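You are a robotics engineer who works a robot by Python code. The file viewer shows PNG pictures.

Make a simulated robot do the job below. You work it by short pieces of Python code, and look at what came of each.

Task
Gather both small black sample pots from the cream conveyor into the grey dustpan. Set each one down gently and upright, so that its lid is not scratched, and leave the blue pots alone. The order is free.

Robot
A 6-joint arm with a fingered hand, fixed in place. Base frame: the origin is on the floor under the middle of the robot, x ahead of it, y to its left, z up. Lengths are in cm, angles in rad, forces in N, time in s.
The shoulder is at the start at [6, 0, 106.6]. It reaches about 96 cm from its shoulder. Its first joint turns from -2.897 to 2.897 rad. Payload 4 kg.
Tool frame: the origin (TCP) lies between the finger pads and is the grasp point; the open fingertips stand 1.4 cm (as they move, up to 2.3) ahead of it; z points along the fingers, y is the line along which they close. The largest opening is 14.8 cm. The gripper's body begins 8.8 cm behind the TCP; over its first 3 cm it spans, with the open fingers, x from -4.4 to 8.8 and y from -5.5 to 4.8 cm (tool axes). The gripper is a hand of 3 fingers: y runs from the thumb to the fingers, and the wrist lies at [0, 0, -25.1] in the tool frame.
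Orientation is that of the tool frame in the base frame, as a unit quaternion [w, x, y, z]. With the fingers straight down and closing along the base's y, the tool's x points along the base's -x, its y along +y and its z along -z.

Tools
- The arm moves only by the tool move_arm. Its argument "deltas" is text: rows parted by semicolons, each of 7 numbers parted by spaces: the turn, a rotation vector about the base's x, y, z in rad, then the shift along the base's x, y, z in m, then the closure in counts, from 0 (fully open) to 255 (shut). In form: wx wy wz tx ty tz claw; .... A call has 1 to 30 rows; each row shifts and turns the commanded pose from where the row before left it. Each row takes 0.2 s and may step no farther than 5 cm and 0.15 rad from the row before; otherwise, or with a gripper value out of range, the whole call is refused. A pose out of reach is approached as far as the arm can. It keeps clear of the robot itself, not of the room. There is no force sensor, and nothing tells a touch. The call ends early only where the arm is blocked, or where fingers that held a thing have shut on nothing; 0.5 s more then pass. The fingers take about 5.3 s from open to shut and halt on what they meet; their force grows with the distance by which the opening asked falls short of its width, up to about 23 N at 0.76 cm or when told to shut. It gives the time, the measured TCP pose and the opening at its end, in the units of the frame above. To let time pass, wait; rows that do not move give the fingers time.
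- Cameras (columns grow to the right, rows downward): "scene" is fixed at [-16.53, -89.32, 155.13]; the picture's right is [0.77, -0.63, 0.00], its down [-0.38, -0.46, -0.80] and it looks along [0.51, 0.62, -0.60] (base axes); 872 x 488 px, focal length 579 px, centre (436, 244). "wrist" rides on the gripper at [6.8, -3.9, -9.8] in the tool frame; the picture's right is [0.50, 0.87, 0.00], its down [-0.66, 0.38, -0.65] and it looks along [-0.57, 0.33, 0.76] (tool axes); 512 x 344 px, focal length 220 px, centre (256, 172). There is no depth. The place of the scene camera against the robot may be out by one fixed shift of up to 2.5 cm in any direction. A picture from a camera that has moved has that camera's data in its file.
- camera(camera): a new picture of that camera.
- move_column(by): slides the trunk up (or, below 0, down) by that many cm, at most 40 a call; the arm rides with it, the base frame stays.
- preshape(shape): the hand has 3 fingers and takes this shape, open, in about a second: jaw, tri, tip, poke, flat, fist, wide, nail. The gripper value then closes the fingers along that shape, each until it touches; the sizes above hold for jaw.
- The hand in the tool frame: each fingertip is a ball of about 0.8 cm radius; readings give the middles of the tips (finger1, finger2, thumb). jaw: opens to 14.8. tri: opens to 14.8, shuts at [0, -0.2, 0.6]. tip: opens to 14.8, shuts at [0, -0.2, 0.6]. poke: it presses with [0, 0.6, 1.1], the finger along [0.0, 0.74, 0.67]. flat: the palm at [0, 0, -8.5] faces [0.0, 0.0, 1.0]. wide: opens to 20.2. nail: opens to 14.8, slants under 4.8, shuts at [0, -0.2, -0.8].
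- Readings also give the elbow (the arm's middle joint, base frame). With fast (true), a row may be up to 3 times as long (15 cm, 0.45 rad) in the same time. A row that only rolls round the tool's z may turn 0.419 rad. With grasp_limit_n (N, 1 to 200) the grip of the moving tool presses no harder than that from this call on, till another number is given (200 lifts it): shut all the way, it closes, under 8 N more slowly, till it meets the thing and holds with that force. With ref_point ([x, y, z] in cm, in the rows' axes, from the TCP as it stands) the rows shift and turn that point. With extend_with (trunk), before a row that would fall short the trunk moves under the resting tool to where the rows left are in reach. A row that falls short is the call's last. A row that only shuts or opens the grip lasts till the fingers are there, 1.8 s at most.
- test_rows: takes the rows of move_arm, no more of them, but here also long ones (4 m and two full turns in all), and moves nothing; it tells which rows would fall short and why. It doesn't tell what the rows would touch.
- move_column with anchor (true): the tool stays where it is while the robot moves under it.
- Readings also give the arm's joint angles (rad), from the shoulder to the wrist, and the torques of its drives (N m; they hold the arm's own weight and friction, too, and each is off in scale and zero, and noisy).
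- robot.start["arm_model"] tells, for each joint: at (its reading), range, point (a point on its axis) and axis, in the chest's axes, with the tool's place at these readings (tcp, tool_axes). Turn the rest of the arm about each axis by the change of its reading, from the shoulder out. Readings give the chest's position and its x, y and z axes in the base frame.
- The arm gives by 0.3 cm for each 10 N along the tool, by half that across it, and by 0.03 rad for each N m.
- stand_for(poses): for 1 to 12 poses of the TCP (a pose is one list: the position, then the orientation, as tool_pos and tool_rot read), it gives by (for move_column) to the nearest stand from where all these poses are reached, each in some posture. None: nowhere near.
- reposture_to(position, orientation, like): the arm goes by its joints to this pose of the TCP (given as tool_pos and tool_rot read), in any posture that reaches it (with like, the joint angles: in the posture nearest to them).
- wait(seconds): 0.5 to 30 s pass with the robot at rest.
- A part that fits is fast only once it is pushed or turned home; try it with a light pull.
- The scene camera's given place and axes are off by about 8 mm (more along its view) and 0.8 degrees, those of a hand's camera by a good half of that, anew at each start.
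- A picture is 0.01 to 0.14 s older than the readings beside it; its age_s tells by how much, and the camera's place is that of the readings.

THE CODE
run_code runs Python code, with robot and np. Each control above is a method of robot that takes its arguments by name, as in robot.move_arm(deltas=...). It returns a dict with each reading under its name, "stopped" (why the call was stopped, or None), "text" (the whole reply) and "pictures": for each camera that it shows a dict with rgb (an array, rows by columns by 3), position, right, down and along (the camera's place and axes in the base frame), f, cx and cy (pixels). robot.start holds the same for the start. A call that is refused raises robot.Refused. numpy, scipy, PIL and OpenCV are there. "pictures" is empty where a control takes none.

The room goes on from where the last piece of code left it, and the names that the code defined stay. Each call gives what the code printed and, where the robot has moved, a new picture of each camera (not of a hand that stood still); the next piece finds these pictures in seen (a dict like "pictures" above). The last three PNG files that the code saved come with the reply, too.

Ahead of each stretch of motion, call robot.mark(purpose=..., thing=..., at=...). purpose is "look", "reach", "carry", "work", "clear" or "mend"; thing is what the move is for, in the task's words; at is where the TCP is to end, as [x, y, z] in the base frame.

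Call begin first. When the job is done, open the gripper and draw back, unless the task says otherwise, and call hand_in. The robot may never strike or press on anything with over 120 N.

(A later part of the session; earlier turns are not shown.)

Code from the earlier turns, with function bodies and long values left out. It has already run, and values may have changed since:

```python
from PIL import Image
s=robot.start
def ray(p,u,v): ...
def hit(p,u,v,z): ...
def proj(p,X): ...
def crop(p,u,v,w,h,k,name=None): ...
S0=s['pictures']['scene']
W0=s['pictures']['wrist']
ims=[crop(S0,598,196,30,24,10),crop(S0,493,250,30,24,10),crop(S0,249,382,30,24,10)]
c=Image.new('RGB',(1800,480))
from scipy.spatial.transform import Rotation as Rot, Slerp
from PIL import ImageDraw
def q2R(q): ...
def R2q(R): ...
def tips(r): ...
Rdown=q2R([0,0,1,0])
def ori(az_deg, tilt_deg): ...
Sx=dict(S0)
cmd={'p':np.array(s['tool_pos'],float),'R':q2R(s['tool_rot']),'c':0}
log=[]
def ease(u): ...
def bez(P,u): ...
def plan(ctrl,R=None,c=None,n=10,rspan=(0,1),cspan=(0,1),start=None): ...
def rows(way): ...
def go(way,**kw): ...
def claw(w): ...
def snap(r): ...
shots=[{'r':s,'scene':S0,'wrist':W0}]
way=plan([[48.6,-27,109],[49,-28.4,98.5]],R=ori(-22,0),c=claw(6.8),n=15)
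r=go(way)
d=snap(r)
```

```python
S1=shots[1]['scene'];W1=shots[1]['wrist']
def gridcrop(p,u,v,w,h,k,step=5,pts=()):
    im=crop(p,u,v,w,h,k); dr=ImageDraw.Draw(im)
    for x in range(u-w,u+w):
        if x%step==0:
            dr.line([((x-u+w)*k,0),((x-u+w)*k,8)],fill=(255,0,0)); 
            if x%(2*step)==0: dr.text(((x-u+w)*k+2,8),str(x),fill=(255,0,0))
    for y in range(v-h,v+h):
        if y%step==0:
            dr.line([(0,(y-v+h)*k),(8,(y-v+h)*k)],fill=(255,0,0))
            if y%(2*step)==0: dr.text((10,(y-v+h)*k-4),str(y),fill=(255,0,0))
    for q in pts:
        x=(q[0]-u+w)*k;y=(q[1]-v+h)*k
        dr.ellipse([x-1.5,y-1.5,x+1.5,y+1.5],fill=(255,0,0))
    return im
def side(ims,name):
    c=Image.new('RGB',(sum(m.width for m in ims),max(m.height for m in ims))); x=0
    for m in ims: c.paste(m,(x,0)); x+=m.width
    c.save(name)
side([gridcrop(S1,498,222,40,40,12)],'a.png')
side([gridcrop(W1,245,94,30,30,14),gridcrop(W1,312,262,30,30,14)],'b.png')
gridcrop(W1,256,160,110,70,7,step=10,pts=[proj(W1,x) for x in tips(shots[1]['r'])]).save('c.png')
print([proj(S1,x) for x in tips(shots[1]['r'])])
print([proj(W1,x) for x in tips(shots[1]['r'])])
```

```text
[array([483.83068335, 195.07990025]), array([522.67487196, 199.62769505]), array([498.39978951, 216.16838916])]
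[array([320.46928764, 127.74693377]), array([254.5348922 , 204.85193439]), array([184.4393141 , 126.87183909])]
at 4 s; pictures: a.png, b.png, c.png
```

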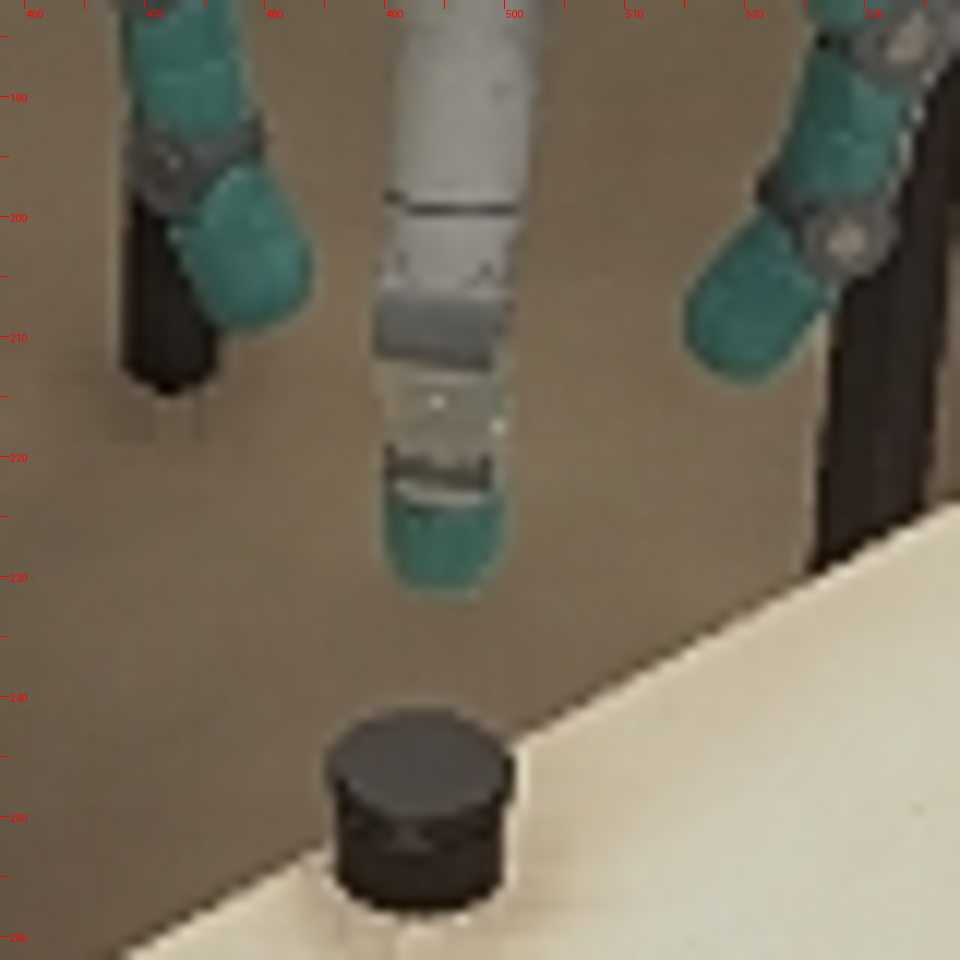

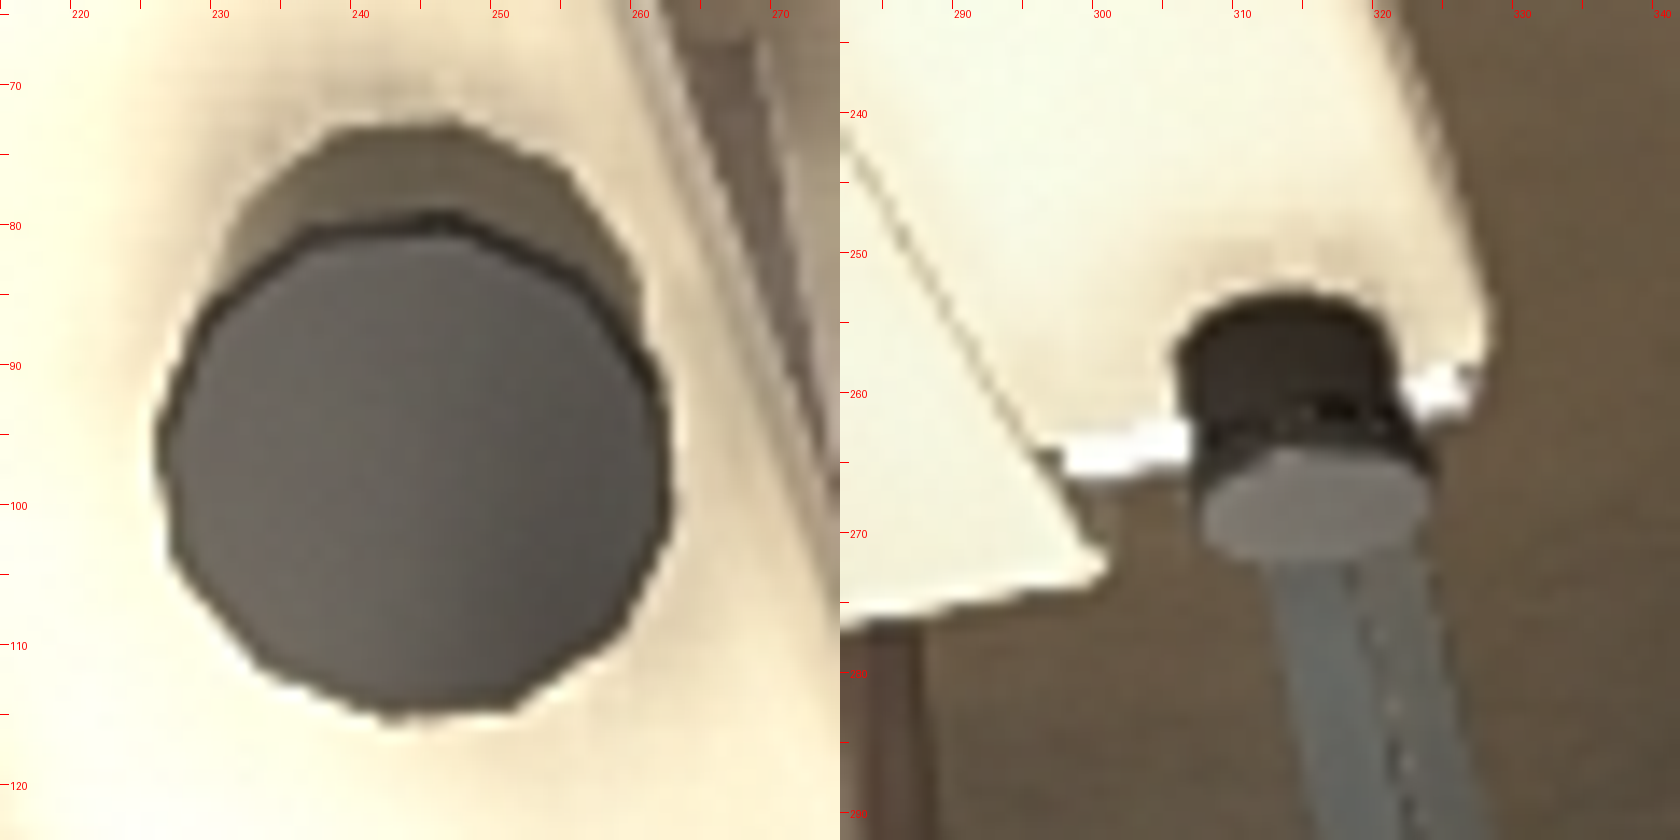

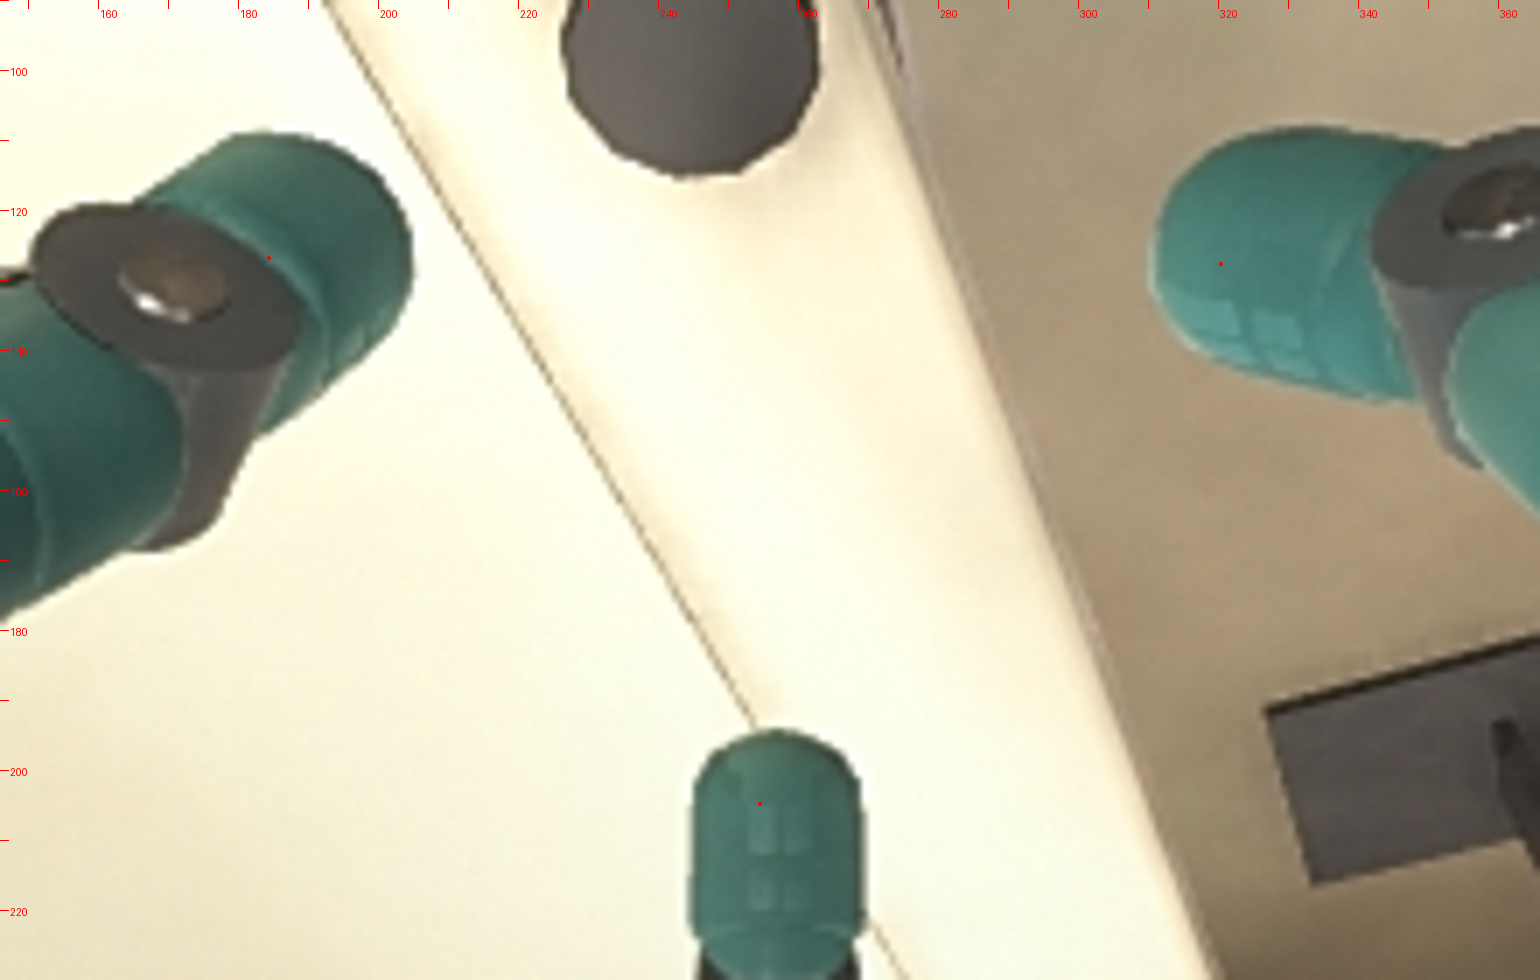

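```python
import cv2
from scipy.optimize import least_squares
def corr(p,x):
    M=np.array([p['right'],p['down'],p['along']]).T
    M2=M@Rot.from_rotvec(x[3:6]).as_matrix()
    q=dict(p); q['position']=np.array(p['position'])+M@x[:3]
    q['right'],q['down'],q['along']=M2.T
    return q
def symtips(r):
    T=np.array(r['fingertips']); rad=np.linalg.norm(T[:,:2],axis=1).mean(); z=T[:,2].mean()
    L=np.array([[rad*np.cos(a),rad*np.sin(a),z] for a in np.radians([30,150,270])])
    return np.array(r['tool_pos'])+q2R(r['tool_rot']).apply(L)
th=np.linspace(0,2*np.pi,72,endpoint=False)
def projN(p,X):
    d=X-p['position']; z=d@p['along']
    return np.c_[p['cx']+p['f']*(d@p['right'])/z,p['cy']+p['f']*(d@p['down'])/z]
def ring(x,y,z,R): return np.c_[x+R*np.cos(th),y+R*np.sin(th),np.full_like(th,z)]
def potpts(x,y,z,h,R,rb,hl=0.55): return np.vstack([ring(x,y,z+h,R),ring(x,y,z+h-hl,R),ring(x,y,z,rb)])
def box(p,X):
    u=projN(p,X); return np.array([u[:,0].min(),u[:,0].max(),u[:,1].min(),u[:,1].max()])
tipobs=[(0,'scene',0,(375.6,112.3),.5),(0,'scene',2,(448.7,122.2),.5),
 (1,'scene',0,(479.2,204.7),.5),(1,'scene',1,(519.8,208.8),.5),(1,'scene',2,(495,226.7),.5),
 (1,'wrist',0,(327.5,126),1.5),(1,'wrist',1,(256.8,205.8),1),(1,'wrist',2,(187.5,126.3),1.5)]
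potobs=[(1,'scene',0,(485.3,500.9,241.0,258.1),.3),(0,'scene',1,(591.0,605.1,187.6,202.0),.4),
 (1,'wrist',0,(226.1,263.2,72.5,115.6),.4),(1,'wrist',1,(305.7,324.6,252.6,272.2),.4)]
extra=[]
def res(x):
    o=[]
    cs={'scene':x[0:6],'wrist':x[6:12]}
    o+=list(x[0:3]/1.5)+list(x[3:6]/0.01)+list(x[6:9]/0.35)+list(x[9:12]/0.006)
    z,h,R,rb=x[16:20]
    o.append((R-rb-0.12)/0.03)
    for i,c,k,uv,sg in tipobs:
        o+=list((proj(corr(shots[i][c],cs[c]),symtips(shots[i]['r'])[k])-uv)/sg)
    for i,c,k,b,sg in potobs:
        o+=list((box(corr(shots[i][c],cs[c]),potpts(x[12+2*k],x[13+2*k],z,h,R,rb))-b)/sg)
    for f in extra: o+=list(f(x))
    return np.array(o)
def fit(x0):
    f=least_squares(res,x0); sd=np.sqrt(np.diag(np.linalg.inv(f.jac.T@f.jac)))
    np.set_printoptions(suppress=True,linewidth=160)
    print('cams',f.x[:12].round(3)); print('A,B,z,h,R,rb',f.x[12:].round(2)); print('sd',sd[12:].round(2)); print(f.fun.round(1))
    return f.x
X=fit(np.r_[np.zeros(12),49,-28.4,80,-28.5,88,2.2,1.5,1.4])
```

```text
cams [ 0.711 -1.621  0.813  0.004 -0.001  0.018 -0.233 -0.084  0.225 -0.004  0.001  0.002]
A,B,z,h,R,rb [ 47.69 -28.82  77.88 -29.66  89.6    1.96   1.43   1.3 ]
sd [0.07 0.05 0.28 0.14 0.11 0.07 0.02 0.03]
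[ 0.5 -1.1  0.5  0.4 -0.1  1.8 -0.7 -0.2  0.6 -0.6  0.1  0.3  0.2  0.4 -0.8 -0.6  0.1  1.1  0.6 -1.2  0.6 -0.2 -0.6 -0.5  0.4  0.1 -0.3  0.1  0.3  0.2  0.2
 -0.3  0.1 -0.8  0.6 -0.2  0.5  0.1 -0.1  0.3 -0.6 -0.4  0.4  0.4 -0. ]
at 4 s; pictures: none, as the robot has not moved
```

```python
robot.mark(purpose='reach',thing='near black sample pot',at=[47.7,-28.8,91.3])
r=go(plan([[47.75,-28.85,96],[47.75,-28.85,92.3]],c=claw(5.2),n=7)); d=snap(r)
def wc(i): return corr(shots[i]['wrist'],X[6:12])
def sc(i): return corr(shots[i]['scene'],X[0:6])
def pp(k): return potpts(X[12+2*k],X[13+2*k],*X[16:20])
W=wc(-1)
print(box(W,pp(0)),box(W,pp(1)))
a=projN(W,pp(0)).mean(0).astype(int);b=projN(W,pp(1)).mean(0).astype(int)
side([gridcrop(W,a[0],a[1],75,60,8,pts=list(projN(W,pp(0))[::3])+list(projN(W,symtips(r)))),gridcrop(W,b[0],b[1],20,25,14)],'b.png')
gridcrop(sc(-1),498,245,40,30,12,pts=list(projN(sc(-1),symtips(r)))).save('a.png')
```

```text
t: 6.3
tool_pos: [47.78, -28.86, 92.28]
tool_rot: [0.0, 0.439, 0.899, 0.002]
gripper_width: 5.19
shape: jaw
fingertips: [[2.94, 1.76, 0.57], [-3.06, 1.74, 0.63], [0.02, -3.47, 0.6]]
joint angles: [0.606, 0.613, 0.0, 1.728, -0.241, 0.934, -1.518]
joint torques: [-0.11, -21.76, -0.16, -5.6, -0.01, -0.1, 0.04]
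elbow: [26.92, -14.41, 136.38]
joints allow a turn about the tool's z of: [4.538, -1.396]
trunk travel left (down, up): [-49.7, 9.3]
chest position: [0.03, -0.05, 106.41]
chest axes: [[1.0, 0.0, -0.0004], [0.0, 1.0, 0.0002], [0.0004, -0.0002, 1.0]]
stopped None cmd [ 47.75 -28.85  92.3 ] rot err deg [ 0.21 -0.1  -0.05]
[233.83387653 281.9424573  122.34791346 175.89330531] [318.20786755 340.55266442 295.24850293 316.55860425]
at 6 s; pictures: scene, wrist, b.png, a.png
```

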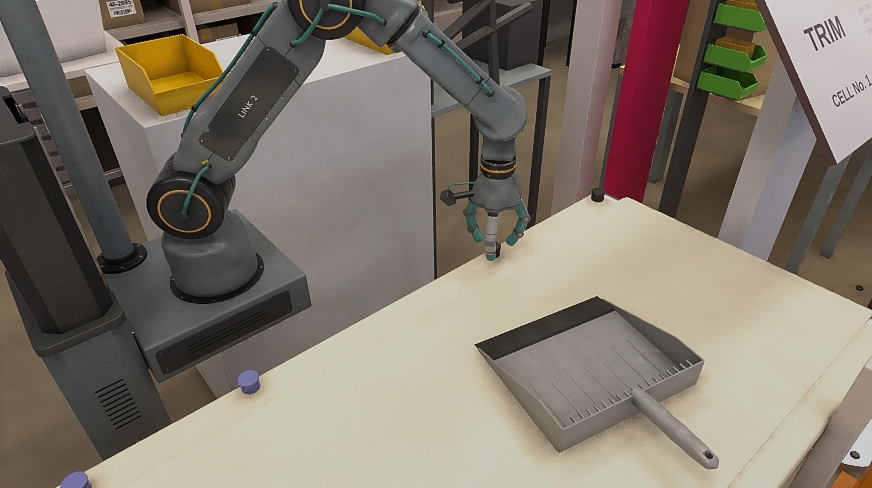

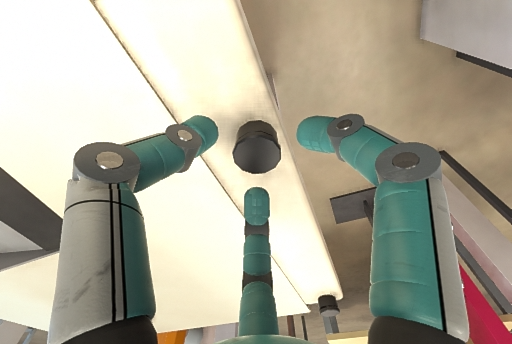

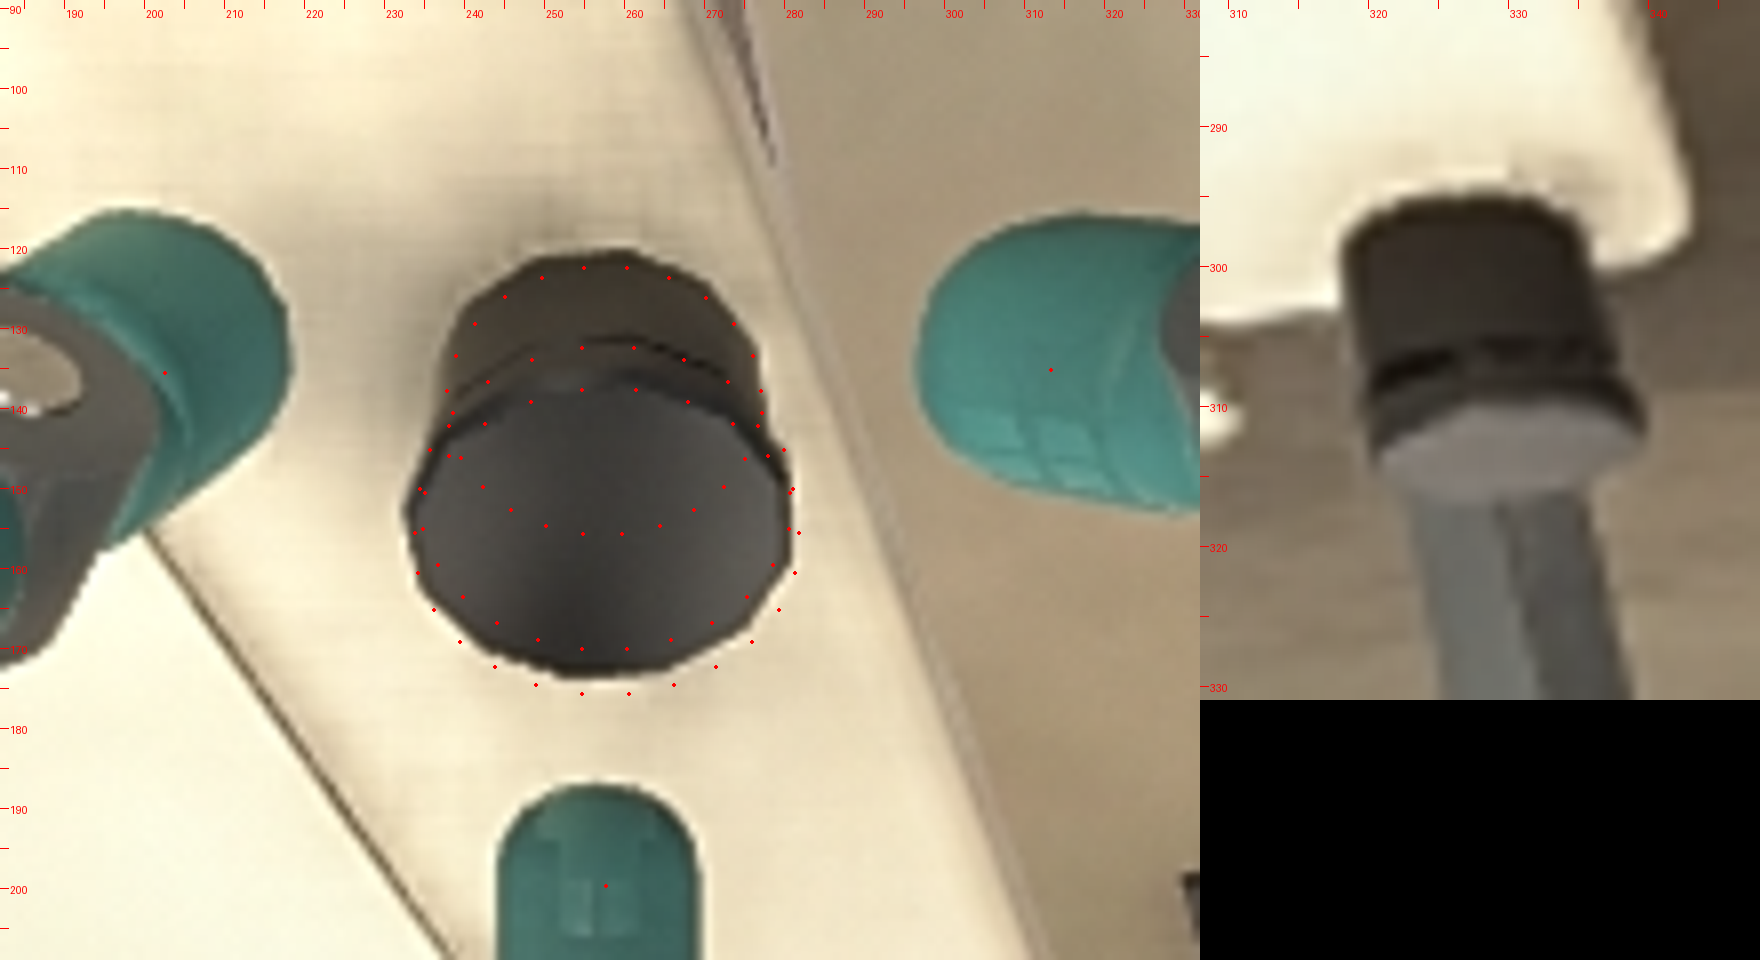

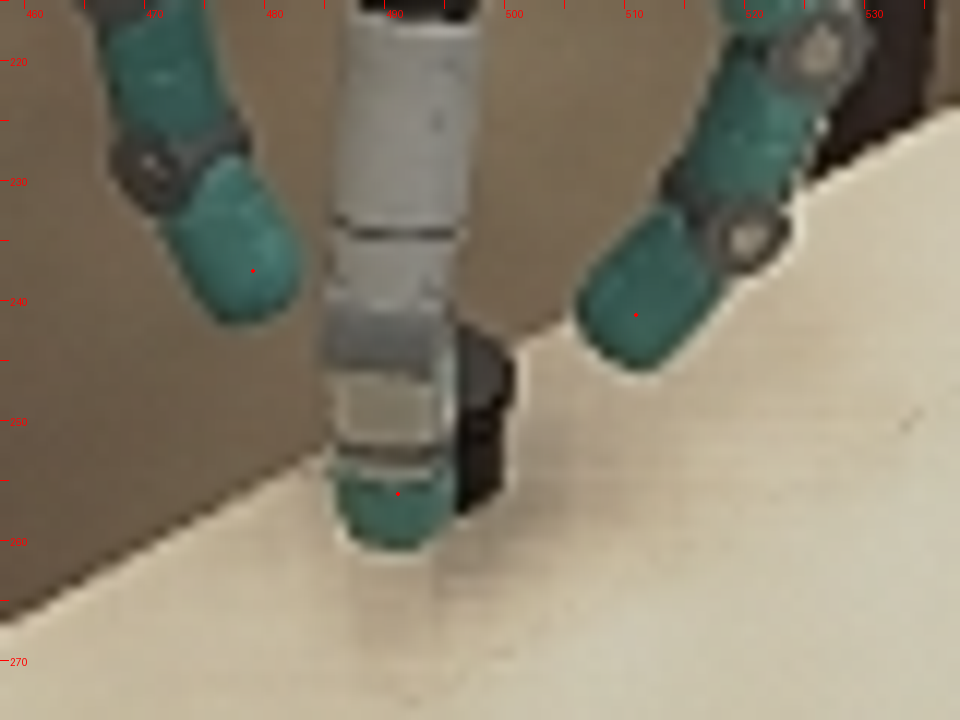

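```python
tipobs+=[(2,'scene',0,(478.2,237.2),.5),(2,'scene',1,(511,241.2),.5),(2,'scene',2,(490.8,256.2),.5),
 (2,'wrist',0,(313.2,133.3),1.5),(2,'wrist',1,(256.8,198.9),1),(2,'wrist',2,(201.4,133),1.5)]
potobs+=[(2,'wrist',0,(232.4,281.1,120.0,174.0),.4),(2,'wrist',1,(317.9,339.8,294.5,316.6),.4)]
X=fit(X)
zs=X[16]
S=sc(0)
def b2p(x,y): return (460+x/5,280+y/5)
pan={'lipL':(72,321,0),'lipR':(685,79,0),'floorL':(175,402,.2),'floorR':(777,153,.2),'backL':(497,862,0),'backR':(1180,520,0),
 'rib1':(350,516,.3),'rib2':(437,481,.3),'rib3':(517,440,.3),'rib4':(600,403,.3),'rib5':(678,369,.3),'rib6':(755,335,.3),'rib7':(836,302,.3)}
for k,(x,y,dz) in pan.items(): print(k,hit(S,*b2p(x,y),zs+dz).round(2))
for dz in (3,4,5,6): print(dz,hit(S,*b2p(520,747),zs+dz).round(2),hit(S,*b2p(1222,402),zs+dz).round(2))
print('lip in wrist1',hit(wc(1),0,67,zs).round(2),hit(wc(1),66,143,zs).round(2),'wrist2',hit(wc(2),0,168,zs).round(2),hit(wc(2),58,237,zs).round(2))
for t in (20,22,23,24,25,26,28):
    print(t,robot.stand_for(poses=[[X[14],X[15],zs+2]+R2q(ori(-22.4,t))])['text'])
```

```text
cams [ 0.567 -1.967  0.477  0.     0.001  0.018 -0.136  0.051  0.127  0.001 -0.004 -0.001]
A,B,z,h,R,rb [ 47.72 -28.85  78.02 -29.71  89.43   2.01   1.46   1.32]
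sd [0.05 0.03 0.2  0.12 0.07 0.05 0.01 0.03]
[ 0.4 -1.3  0.3  0.   0.1  1.8 -0.4  0.1  0.4  0.1 -0.6 -0.2  0.6  0.6 -0.9 -0.6  0.2  0.8  0.2 -1.7  0.2 -0.5 -0.9 -1.4 -0.3 -0.4 -1.4  0.1 -0.6  1.4  0.1
 -0.6 -0.6  0.4 -0.7 -0.6  0.6  0.4 -0.2  0.6  0.9 -0.3  0.5  0.   1.3 -1.   0.8 -0.6  0.8 -0.5 -0.3 -0.7 -1.5 -1.   0.2 -0.   0.3  1.1 -0.1  1.4  0.4 -0.5
  1.1  0.7 -0.3]
lipL [ 29.41 -43.4   89.43]
lipR [ 53.01 -48.89  89.43]
floorL [ 29.37 -48.    89.63]
floorR [ 52.13 -53.27  89.63]
backL [ 24.75 -64.54  89.43]
backR [ 48.36 -70.05  89.43]
rib1 [ 30.08 -54.47  89.73]
rib2 [ 32.97 -55.25  89.73]
rib3 [ 35.96 -55.76  89.73]
rib4 [ 38.97 -56.44  89.73]
rib5 [ 41.85 -57.12  89.73]
rib6 [ 44.78 -57.79  89.73]
rib7 [ 47.83 -58.59  89.73]
3 [ 25.99 -63.81  92.43] [ 50.35 -69.37  92.43]
4 [ 25.35 -64.19  93.43] [ 49.33 -69.67  93.43]
5 [ 24.7  -64.58  94.43] [ 48.3  -69.97  94.43]
6 [ 24.06 -64.96  95.43] [ 47.28 -70.26  95.43]
lip in wrist1 [ 38.73 -46.38  89.43] [ 45.89 -47.98  89.43] wrist2 [ 42.82 -47.65  89.43] [ 50.92 -52.11  89.43]
20 by: None
22 by: None
23 by: None
24 by: None
25 by: None
26 by: 0.0
28 by: 0.0
at 6 s; pictures: scene, wrist
```

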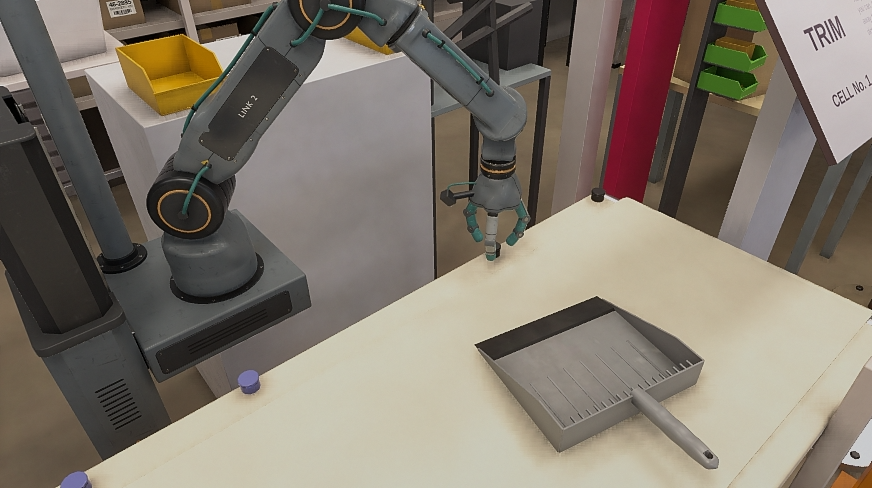

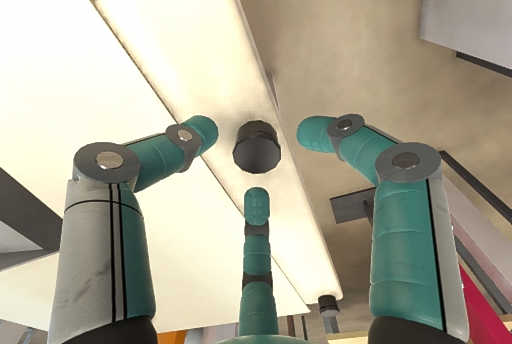

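```python
way=plan([[47.70,-28.85,91.1]],c=claw(3.9),n=4)
way+=[dict(way[-1],c=255)]
r=go(way,grasp_limit_n=8); d=snap(r)
W=wc(-1)
a=projN(W,pp(0)).mean(0).astype(int)
side([gridcrop(W,a[0],a[1],75,60,8,pts=list(projN(W,pp(0))[::3])+list(projN(W,tips(r))))],'b.png')
```

```text
t: 8.5
tool_pos: [47.7, -28.61, 91.08]
tool_rot: [0.0, 0.439, 0.899, 0.002]
gripper_width: 2.57
shape: jaw
fingertips: [[1.64, 0.89, 0.53], [-1.51, 0.92, 0.55], [-0.03, -2.11, 0.56]]
joint angles: [0.606, 0.63, 0.0, 1.742, -0.23, 0.897, -1.506]
joint torques: [-0.12, -21.62, 0.35, -5.78, 0.03, -0.05, 0.06]
elbow: [27.75, -15.02, 135.98]
joints allow a turn about the tool's z of: [4.538, -1.396]
trunk travel left (down, up): [-49.7, 9.3]
chest position: [0.08, -0.05, 106.62]
chest axes: [[1.0, 0.0, -0.0004], [0.0, 1.0, 0.0002], [0.0004, -0.0002, 1.0]]
stopped None cmd [ 47.7  -28.85  91.1 ] rot err deg [ 0.21 -0.1  -0.05]
at 9 s; pictures: scene, wrist, b.png
```

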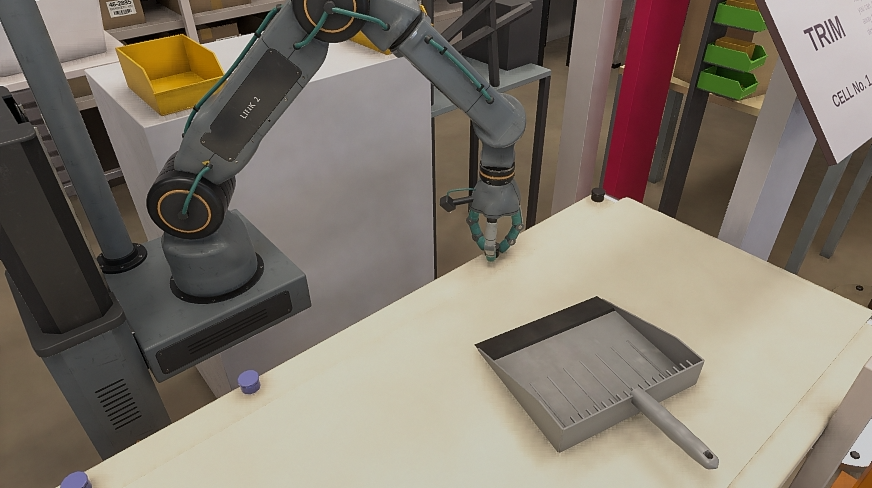

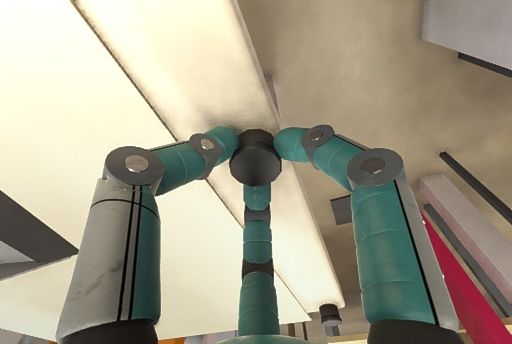

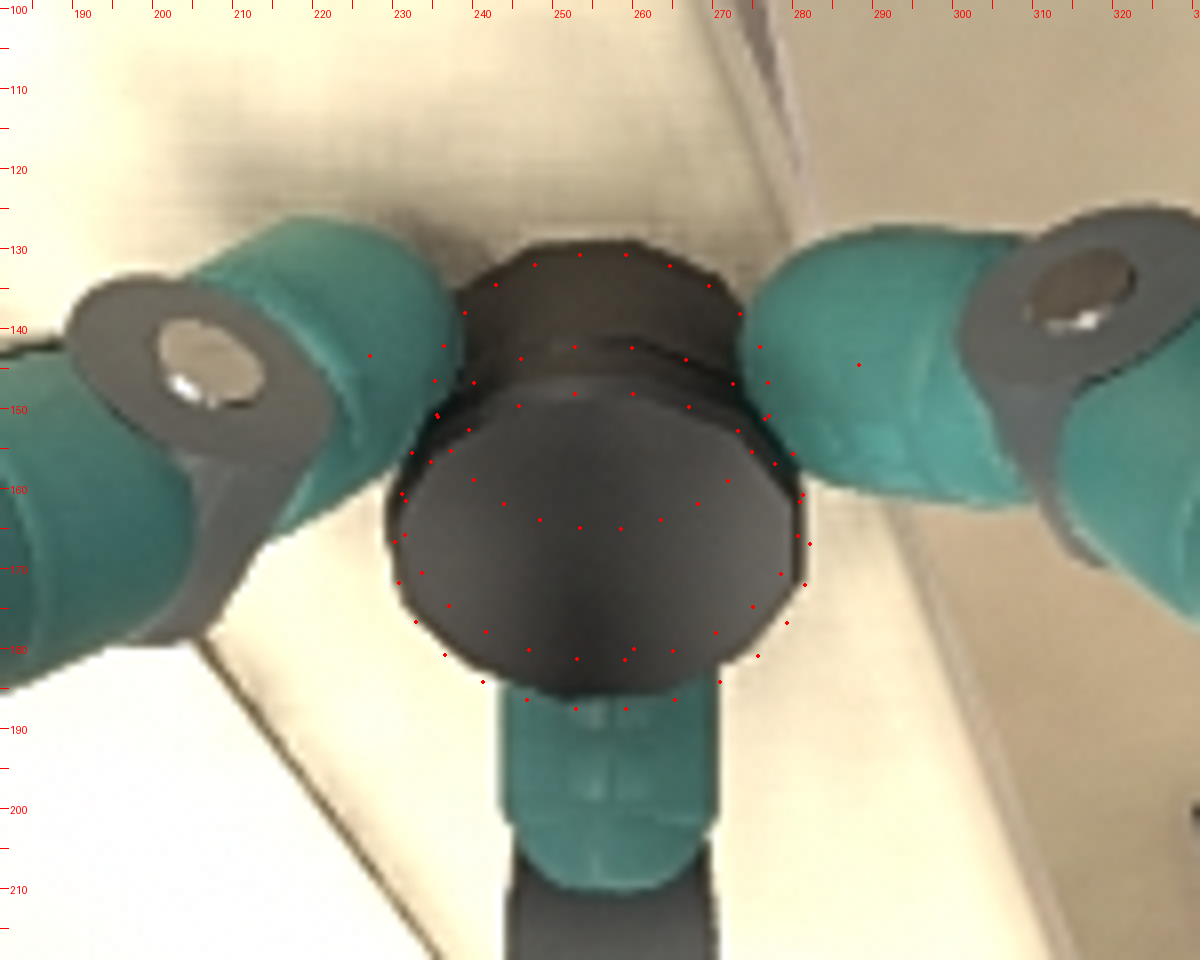

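```python
robot.mark(purpose='carry',thing='near black sample pot',at=[34.7,-54.4,91.4])
way=plan([[47.7,-28.85,100],[35.5,-52.5,100],[34.7,-54.4,94.3]],R=ori(-50,0),n=15,rspan=(0.15,0.95))
print(robot.test_rows(deltas=rows(way))['text'])
r=go(way); d=snap(r)
W=wc(-1)
P={k:hit(sc(0),*b2p(x,y),zs+dz) for k,(x,y,dz) in pan.items()}
gridcrop(W,256,172,256,172,3,step=10,pts=[proj(W,v) for v in P.values()]).save('b.png')
gridcrop(sc(-1),560,340,60,50,9,pts=list(projN(sc(-1),tips(r)))).save('a.png')
```

```text
every row is in reach
fingertips at the last pose, as now bent (base frame): [[35.3, -52.6, 93.9], [35.8, -55.7, 93.9], [32.6, -54.7, 93.9]]
t: 12.5
tool_pos: [34.78, -54.35, 94.38]
tool_rot: [0.002, 0.643, 0.766, 0.0]
gripper_width: 2.58
shape: jaw
fingertips: [[1.64, 0.89, 0.53], [-1.51, 0.92, 0.55], [-0.03, -2.11, 0.56]]
joint angles: [1.086, 0.84, 0.0, 1.19, -0.363, 1.307, -1.628]
joint torques: [-0.13, -27.2, -0.14, -6.32, 0.03, -0.16, 0.1]
elbow: [20.87, -27.96, 129.95]
joints allow a turn about the tool's z of: [4.538, -1.396]
trunk travel left (down, up): [-49.7, 9.3]
chest position: [0.05, -0.1, 106.62]
chest axes: [[1.0, 0.0, -0.0001], [0.0, 1.0, 0.0008], [0.0001, -0.0008, 1.0]]
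stopped None cmd [ 34.7 -54.4  94.3] rot err deg [-0.15 -0.18 -0.02]
at 13 s; pictures: scene, wrist, b.png, a.png
```

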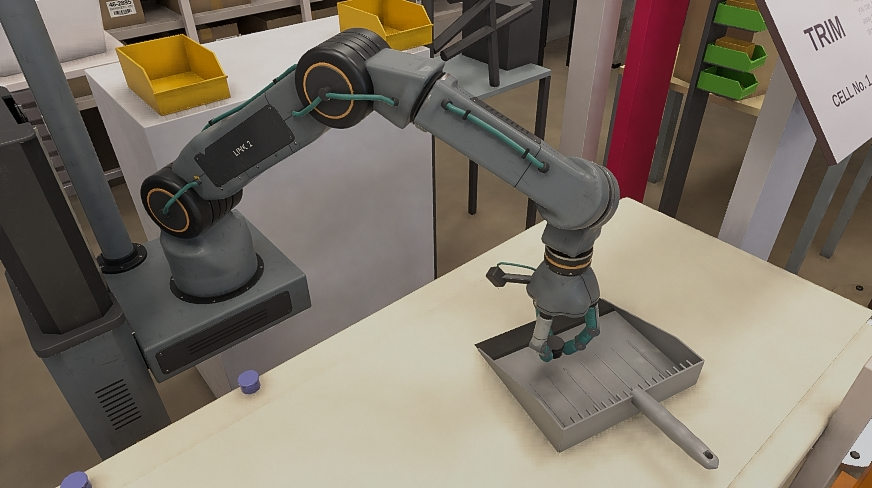

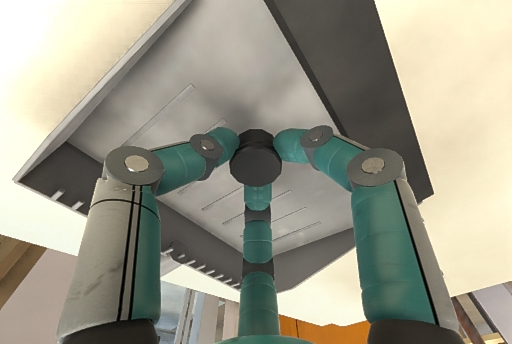

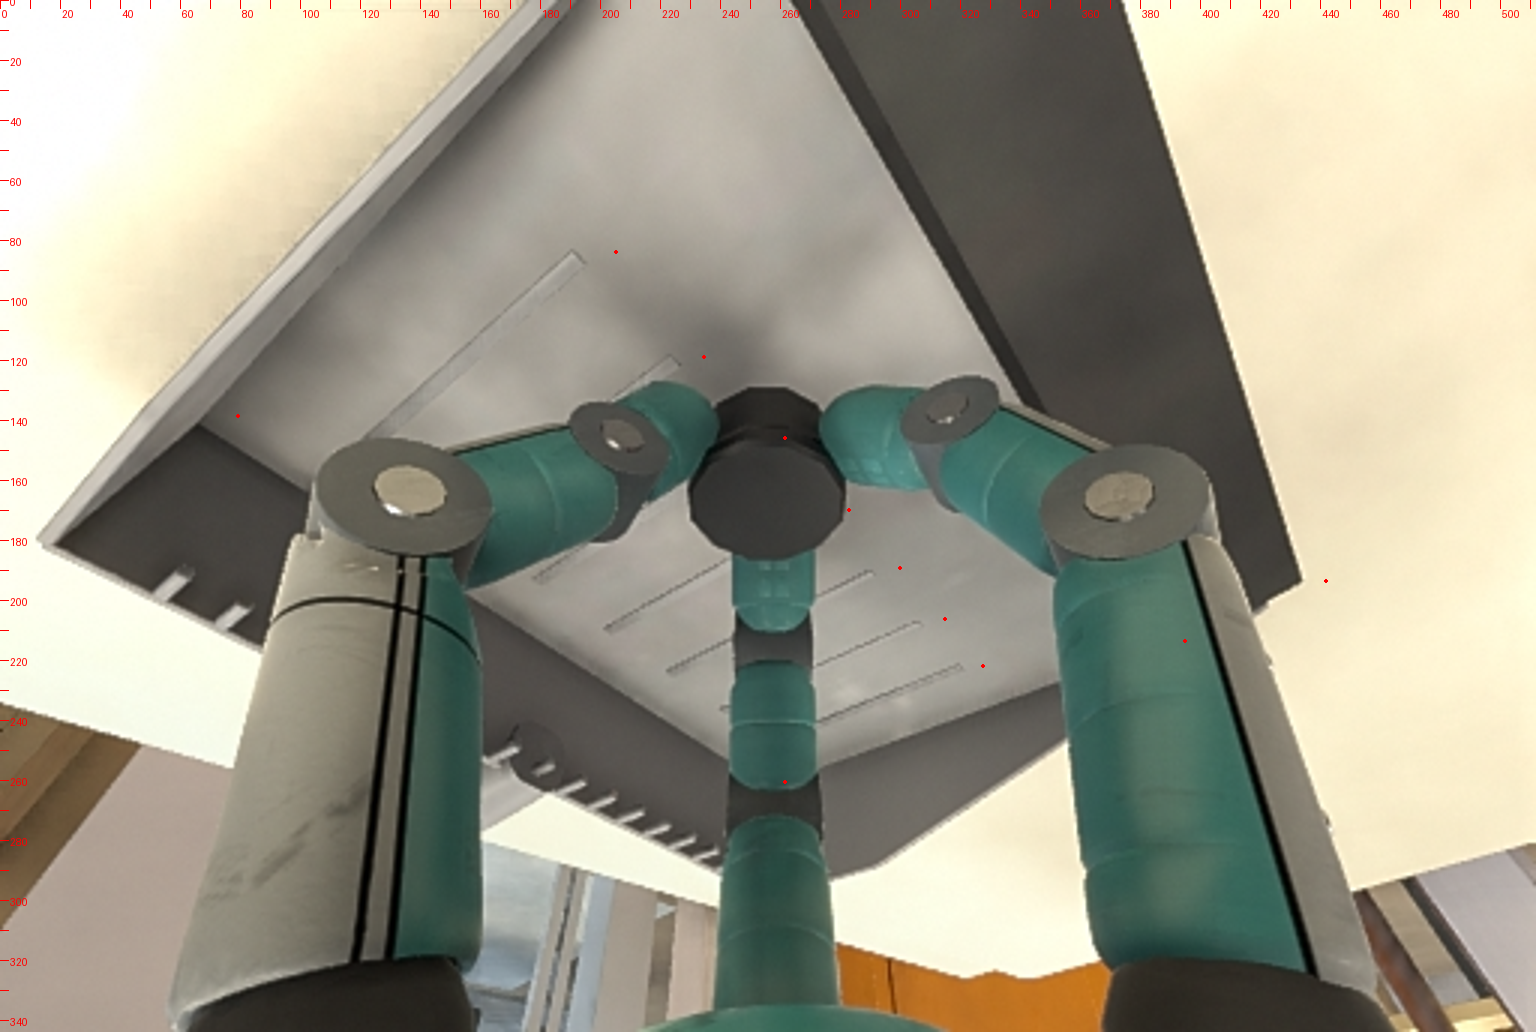

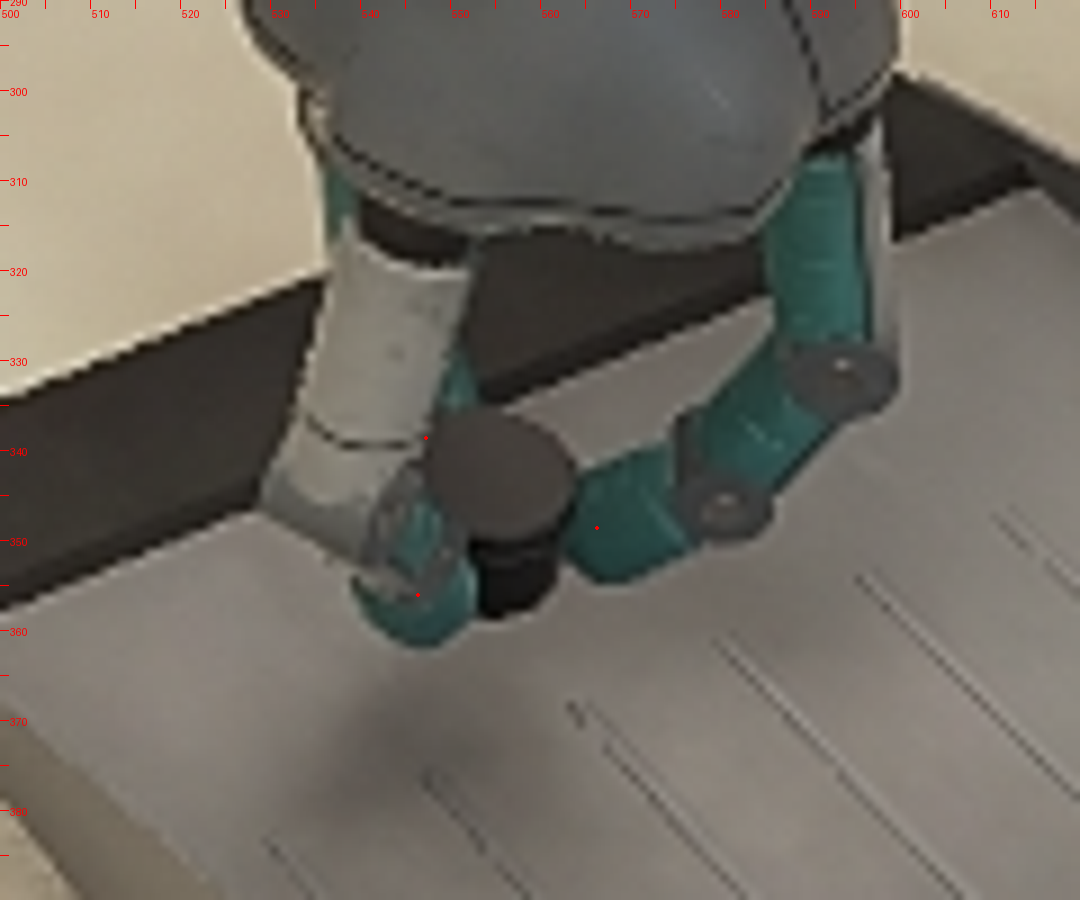

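```python
def tri(obs):
    A=np.zeros((3,3));b=np.zeros(3)
    for p,uv in obs:
        o,dd=ray(p,*uv); M=np.eye(3)-np.outer(dd,dd); A+=M;b+=M@o
    x=np.linalg.solve(A,b); return x,[np.round(proj(p,x)-uv,1) for p,uv in obs]
W=wc(4);S=sc(0)
m={'rib1':(579/3,256/3),'rib2':(676/3,360/3),'rib5':(872/3,573/3),'rib6':(920/3,623/3),'rib7':(961/3,666/3),'lipR':(1302/3,581/3)}
for k,uv in m.items():
    x,e=tri([(W,uv),(S,b2p(*pan[k][:2]))]); print(k,x.round(2),e)
print('backtop',tri([(W,(37/3,541/3)),(S,b2p(520,747))]))
print('held lid',tri([(W,(255.4,167.3)),(S,(555.2,342.7))]), 'expected z',94.38-91.08+X[16]+X[17])
print('lip',[hit(wc(1),0,67,z).round(2) for z in (89.5,90)],[hit(W,1124/3,0,z).round(2) for z in (89.5,90)],[hit(W,1302/3,581/3,z).round(2) for z in (89.5,90)])
# height of lines from two wrist views and the scene view
def linez(pa,a1,a2,pb,b1):
    zz=np.linspace(88,92,401);e=[]
    for z in zz:
        A,B,C=hit(pa,*a1,z),hit(pa,*a2,z),hit(pb,*b1,z); e.append(np.cross(B-A,C-A)[2])
    return zz[np.argmin(np.abs(e))]
print('lip front z',linez(W,(1124/3,0),(1302/3,581/3),wc(1),(0,67)),linez(W,(1124/3,0),(1302/3,581/3),wc(1),(66,143)),linez(W,(1124/3,0),(1302/3,581/3),S,b2p(378,200)))
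print('floor edge z',linez(W,(789/3,0),(1027/3,403/3),wc(1),(0,393/3)),linez(W,(789/3,0),(1027/3,403/3),wc(1),(152/3,541/3)),linez(W,(789/3,0),(1027/3,403/3),S,(500,357.7)),linez(W,(789/3,0),(1027/3,403/3),S,(585,322.8)))
gridcrop(W,205,105,40,30,14).save('b.png')
gridcrop(wc(1),40,135,40,75,7).save('a.png')
```

```text
rib1 [ 29.55 -54.79  90.41] [array([0.4, 1.2]), array([-0.5,  0.2])]
rib2 [ 32.46 -55.51  90.3 ] [array([0.5, 1.3]), array([-0.6,  0.3])]
rib5 [ 41.04 -57.48  90.39] [array([1.2, 1.7]), array([-0.7,  1. ])]
rib6 [ 43.99 -58.14  90.31] [array([1.4, 1.6]), array([-0.6,  1.2])]
rib7 [ 47.11 -58.9   90.14] [array([1.7, 1.8]), array([-0.6,  1.5])]
lipR [ 52.4  -49.28  89.71] [array([3. , 1.5]), array([-0.1,  1.5])]
backtop (array([ 24.25438356, -64.62675631,  94.7604443 ]), [array([2.7, 3.4]), array([-1.8,  0.7])])
held lid (array([ 34.453594  , -54.5051305 ,  94.95663255]), [array([2. , 3.5]), array([-1.1,  1. ])]) expected z 94.7374067991244
lip [array([ 38.75, -46.31,  89.5 ]), array([ 38.82, -45.76,  90.  ])] [array([ 34.59, -45.15,  89.5 ]), array([ 34.41, -45.26,  90.  ])] [array([ 52.31, -49.39,  89.5 ]), array([ 51.52, -49.36,  90.  ])]
lip front z 89.62 89.54 90.54
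floor edge z 90.18 90.31 90.71 90.44
at 13 s; pictures: b.png, a.png
```

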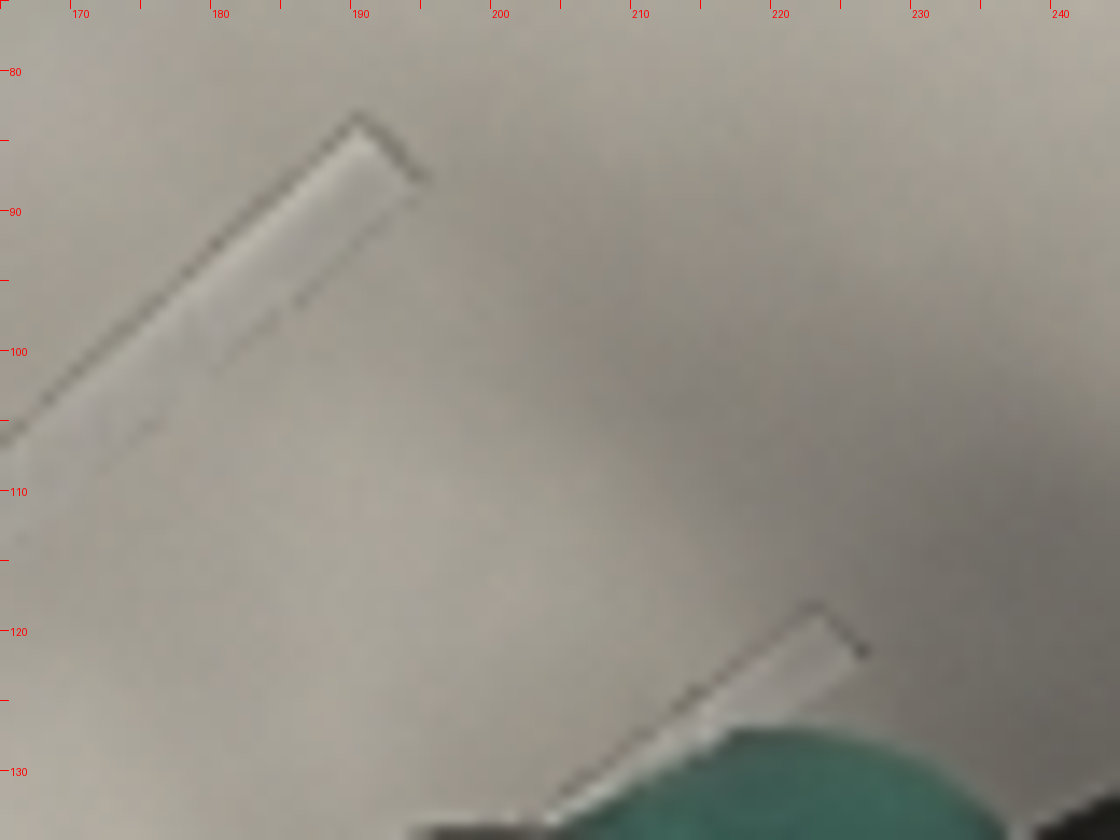

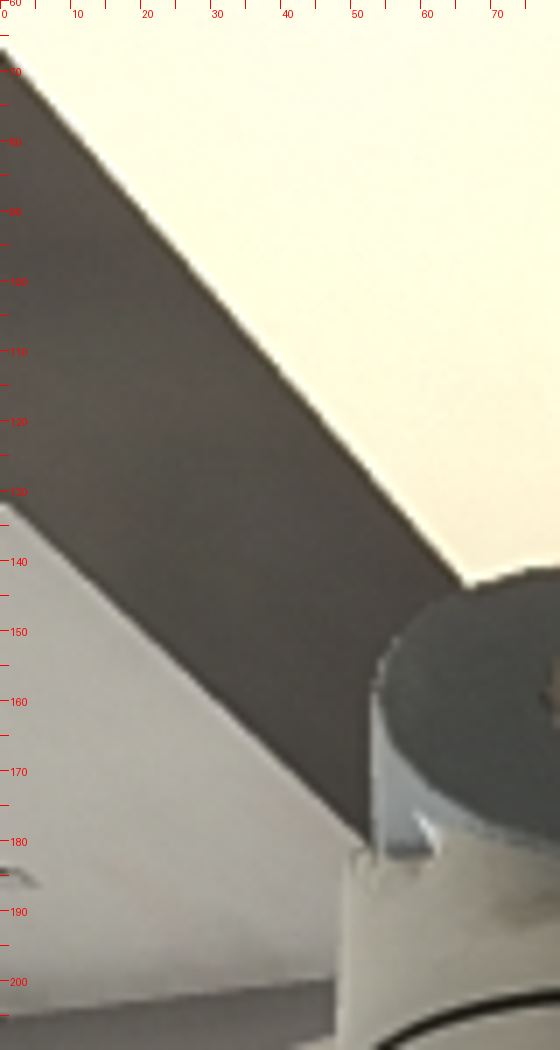

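```python
# extra unknowns: rib line origin (x,y), direction, spacing, z ; lipR xyz
def ribs(x): 
    return np.array([[x[20]+k*x[23]*np.cos(x[22]),x[21]+k*x[23]*np.sin(x[22]),x[24]] for k in range(7)])
ribobs=[(0,'scene',k,b2p(*pan['rib%d'%(k+1)][:2]),.7) for k in range(7)]+[(4,'wrist',0,(192.7,85.9),.6),(4,'wrist',1,(224.8,120.2),.6)]+[(4,'wrist',int(k[3])-1,m[k],.8) for k in('rib5','rib6','rib7')]+[(1,'wrist',6,(3.3,184.8),.8)]
def campose(p): return np.array(p['position']),np.array([p['right'],p['down'],p['along']]).T
def carry(Pts,i,j):
    o1,M1=campose(shots[i]['wrist']);o2,M2=campose(shots[j]['wrist'])
    return (Pts-o1)@np.linalg.inv(M1).T@M2.T+o2
def ex1(x):
    cs={'scene':x[0:6],'wrist':x[6:12]};o=[]
    Rb=ribs(x)
    for i,c,k,uv,sg in ribobs: o+=list((proj(corr(shots[i][c],cs[c]),Rb[k])-uv)/sg)
    o+=list((proj(corr(shots[0]['scene'],cs['scene']),x[25:28])-b2p(685,79))/.5)
    o+=list((proj(corr(shots[4]['wrist'],cs['wrist']),x[25:28])-m['lipR'])/.8)
    H=potpts(x[28],x[29],*x[16:20])
    o+=list((box(corr(shots[3]['wrist'],cs['wrist']),H)-(229.1,281.8,128.8,186.4))/.5)
    o+=list((box(corr(shots[4]['scene'],cs['scene']),carry(H,3,4))-(546.6,564.2,335.4,358.7))/.4)
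    return o
extra[:]=[ex1]
X=fit(np.r_[X[:20],29.6,-54.8,-0.23,3.0,90.2,52.4,-49.3,89.6,47.7,-28.85])
```

```text
cams [ 0.102 -0.585  0.113  0.013  0.004  0.021 -0.145  0.036  0.033 -0.001 -0.002  0.001]
A,B,z,h,R,rb [ 47.7  -28.83  78.31 -29.73  89.44   2.04   1.45   1.31  29.47 -54.9   -0.23   2.99  90.06  52.32 -49.34  89.68  47.59 -28.83]
sd [0.05 0.03 0.17 0.09 0.07 0.05 0.01 0.02 0.05 0.06 0.   0.02 0.08 0.23 0.09 0.18 0.05 0.04]
[ 0.1 -0.4  0.1  1.3  0.4  2.1 -0.4  0.1  0.1 -0.2 -0.4  0.2  0.6  1.2  0.8 -0.7  0.9  0.8  0.1 -2.  -0.3 -0.3 -2.1 -2.  -0.2 -0.5 -1.7  0.2 -0.3  1.6  0.
 -0.7 -1.1  0.8 -1.6 -1.1  0.6  0.3 -0.5  0.7  1.1 -0.3  0.1 -0.9  0.3 -0.9  0.6 -0.1  1.1 -0.7 -0.9 -0.5 -1.4 -0.8  0.2  0.5  0.9  1.5 -0.4  1.3  0.3 -0.2
  0.9  0.3 -0.7  1.  -0.4  0.4 -1.2  1.2 -0.   0.6  0.3  0.8  0.   0.7  0.  -1.  -0.1 -0.2 -0.6 -0.2 -0.6  0.5 -0.3  0.2 -0.1  0.1  0.2 -0.3 -0.7 -0.1  1.2
  0.7  0.5  1.3 -0.6  0.7  0.2 -5.1  3.   0.3  1.6]
at 13 s; pictures: none, as the robot has not moved
```

```python
robot.mark(purpose='carry',thing='near black sample pot',at=[34.5,-54.5,91.55])
r=go(plan([[34.5,-54.5,93],[34.5,-54.5,91.55]],n=8)); d=snap(r)
W=wc(-1)
print([proj(W,v).round(1) for v in ribs(X)])
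gridcrop(W,250,150,80,70,8,pts=[proj(W,v) for v in ribs(X)]).save('b.png')
side([gridcrop(wc(4),256,158,35,35,10),gridcrop(W,256,158,35,35,10)],'c.png')
gridcrop(sc(-1),555,360,40,30,14).save('a.png')
```

```text
t: 14.3
tool_pos: [34.43, -54.41, 91.81]
tool_rot: [0.002, 0.643, 0.766, 0.0]
gripper_width: 2.58
shape: jaw
fingertips: [[1.64, 0.89, 0.53], [-1.51, 0.92, 0.55], [-0.03, -2.11, 0.56]]
joint angles: [1.089, 0.867, 0.0, 1.222, -0.339, 1.236, -1.606]
joint torques: [-0.48, -24.57, 0.0, -5.56, 0.09, 0.01, 0.05]
elbow: [21.0, -28.63, 129.26]
joints allow a turn about the tool's z of: [4.538, -1.396]
trunk travel left (down, up): [-49.7, 9.3]
chest position: [0.04, -0.09, 106.63]
chest axes: [[1.0, 0.0, 0.0], [0.0, 1.0, 0.0007], [0.0, -0.0007, 1.0]]
stopped None cmd [ 34.5  -54.5   91.55] rot err deg [-0.15 -0.18 -0.02]
[array([183.3, 103.2]), array([221.1, 140.4]), array([251. , 169.8]), array([275.3, 193.7]), array([295.4, 213.4]), array([312.3, 230.1]), array([326.8, 244.3])]
at 14 s; pictures: scene, wrist, b.png, c.png, a.png
```

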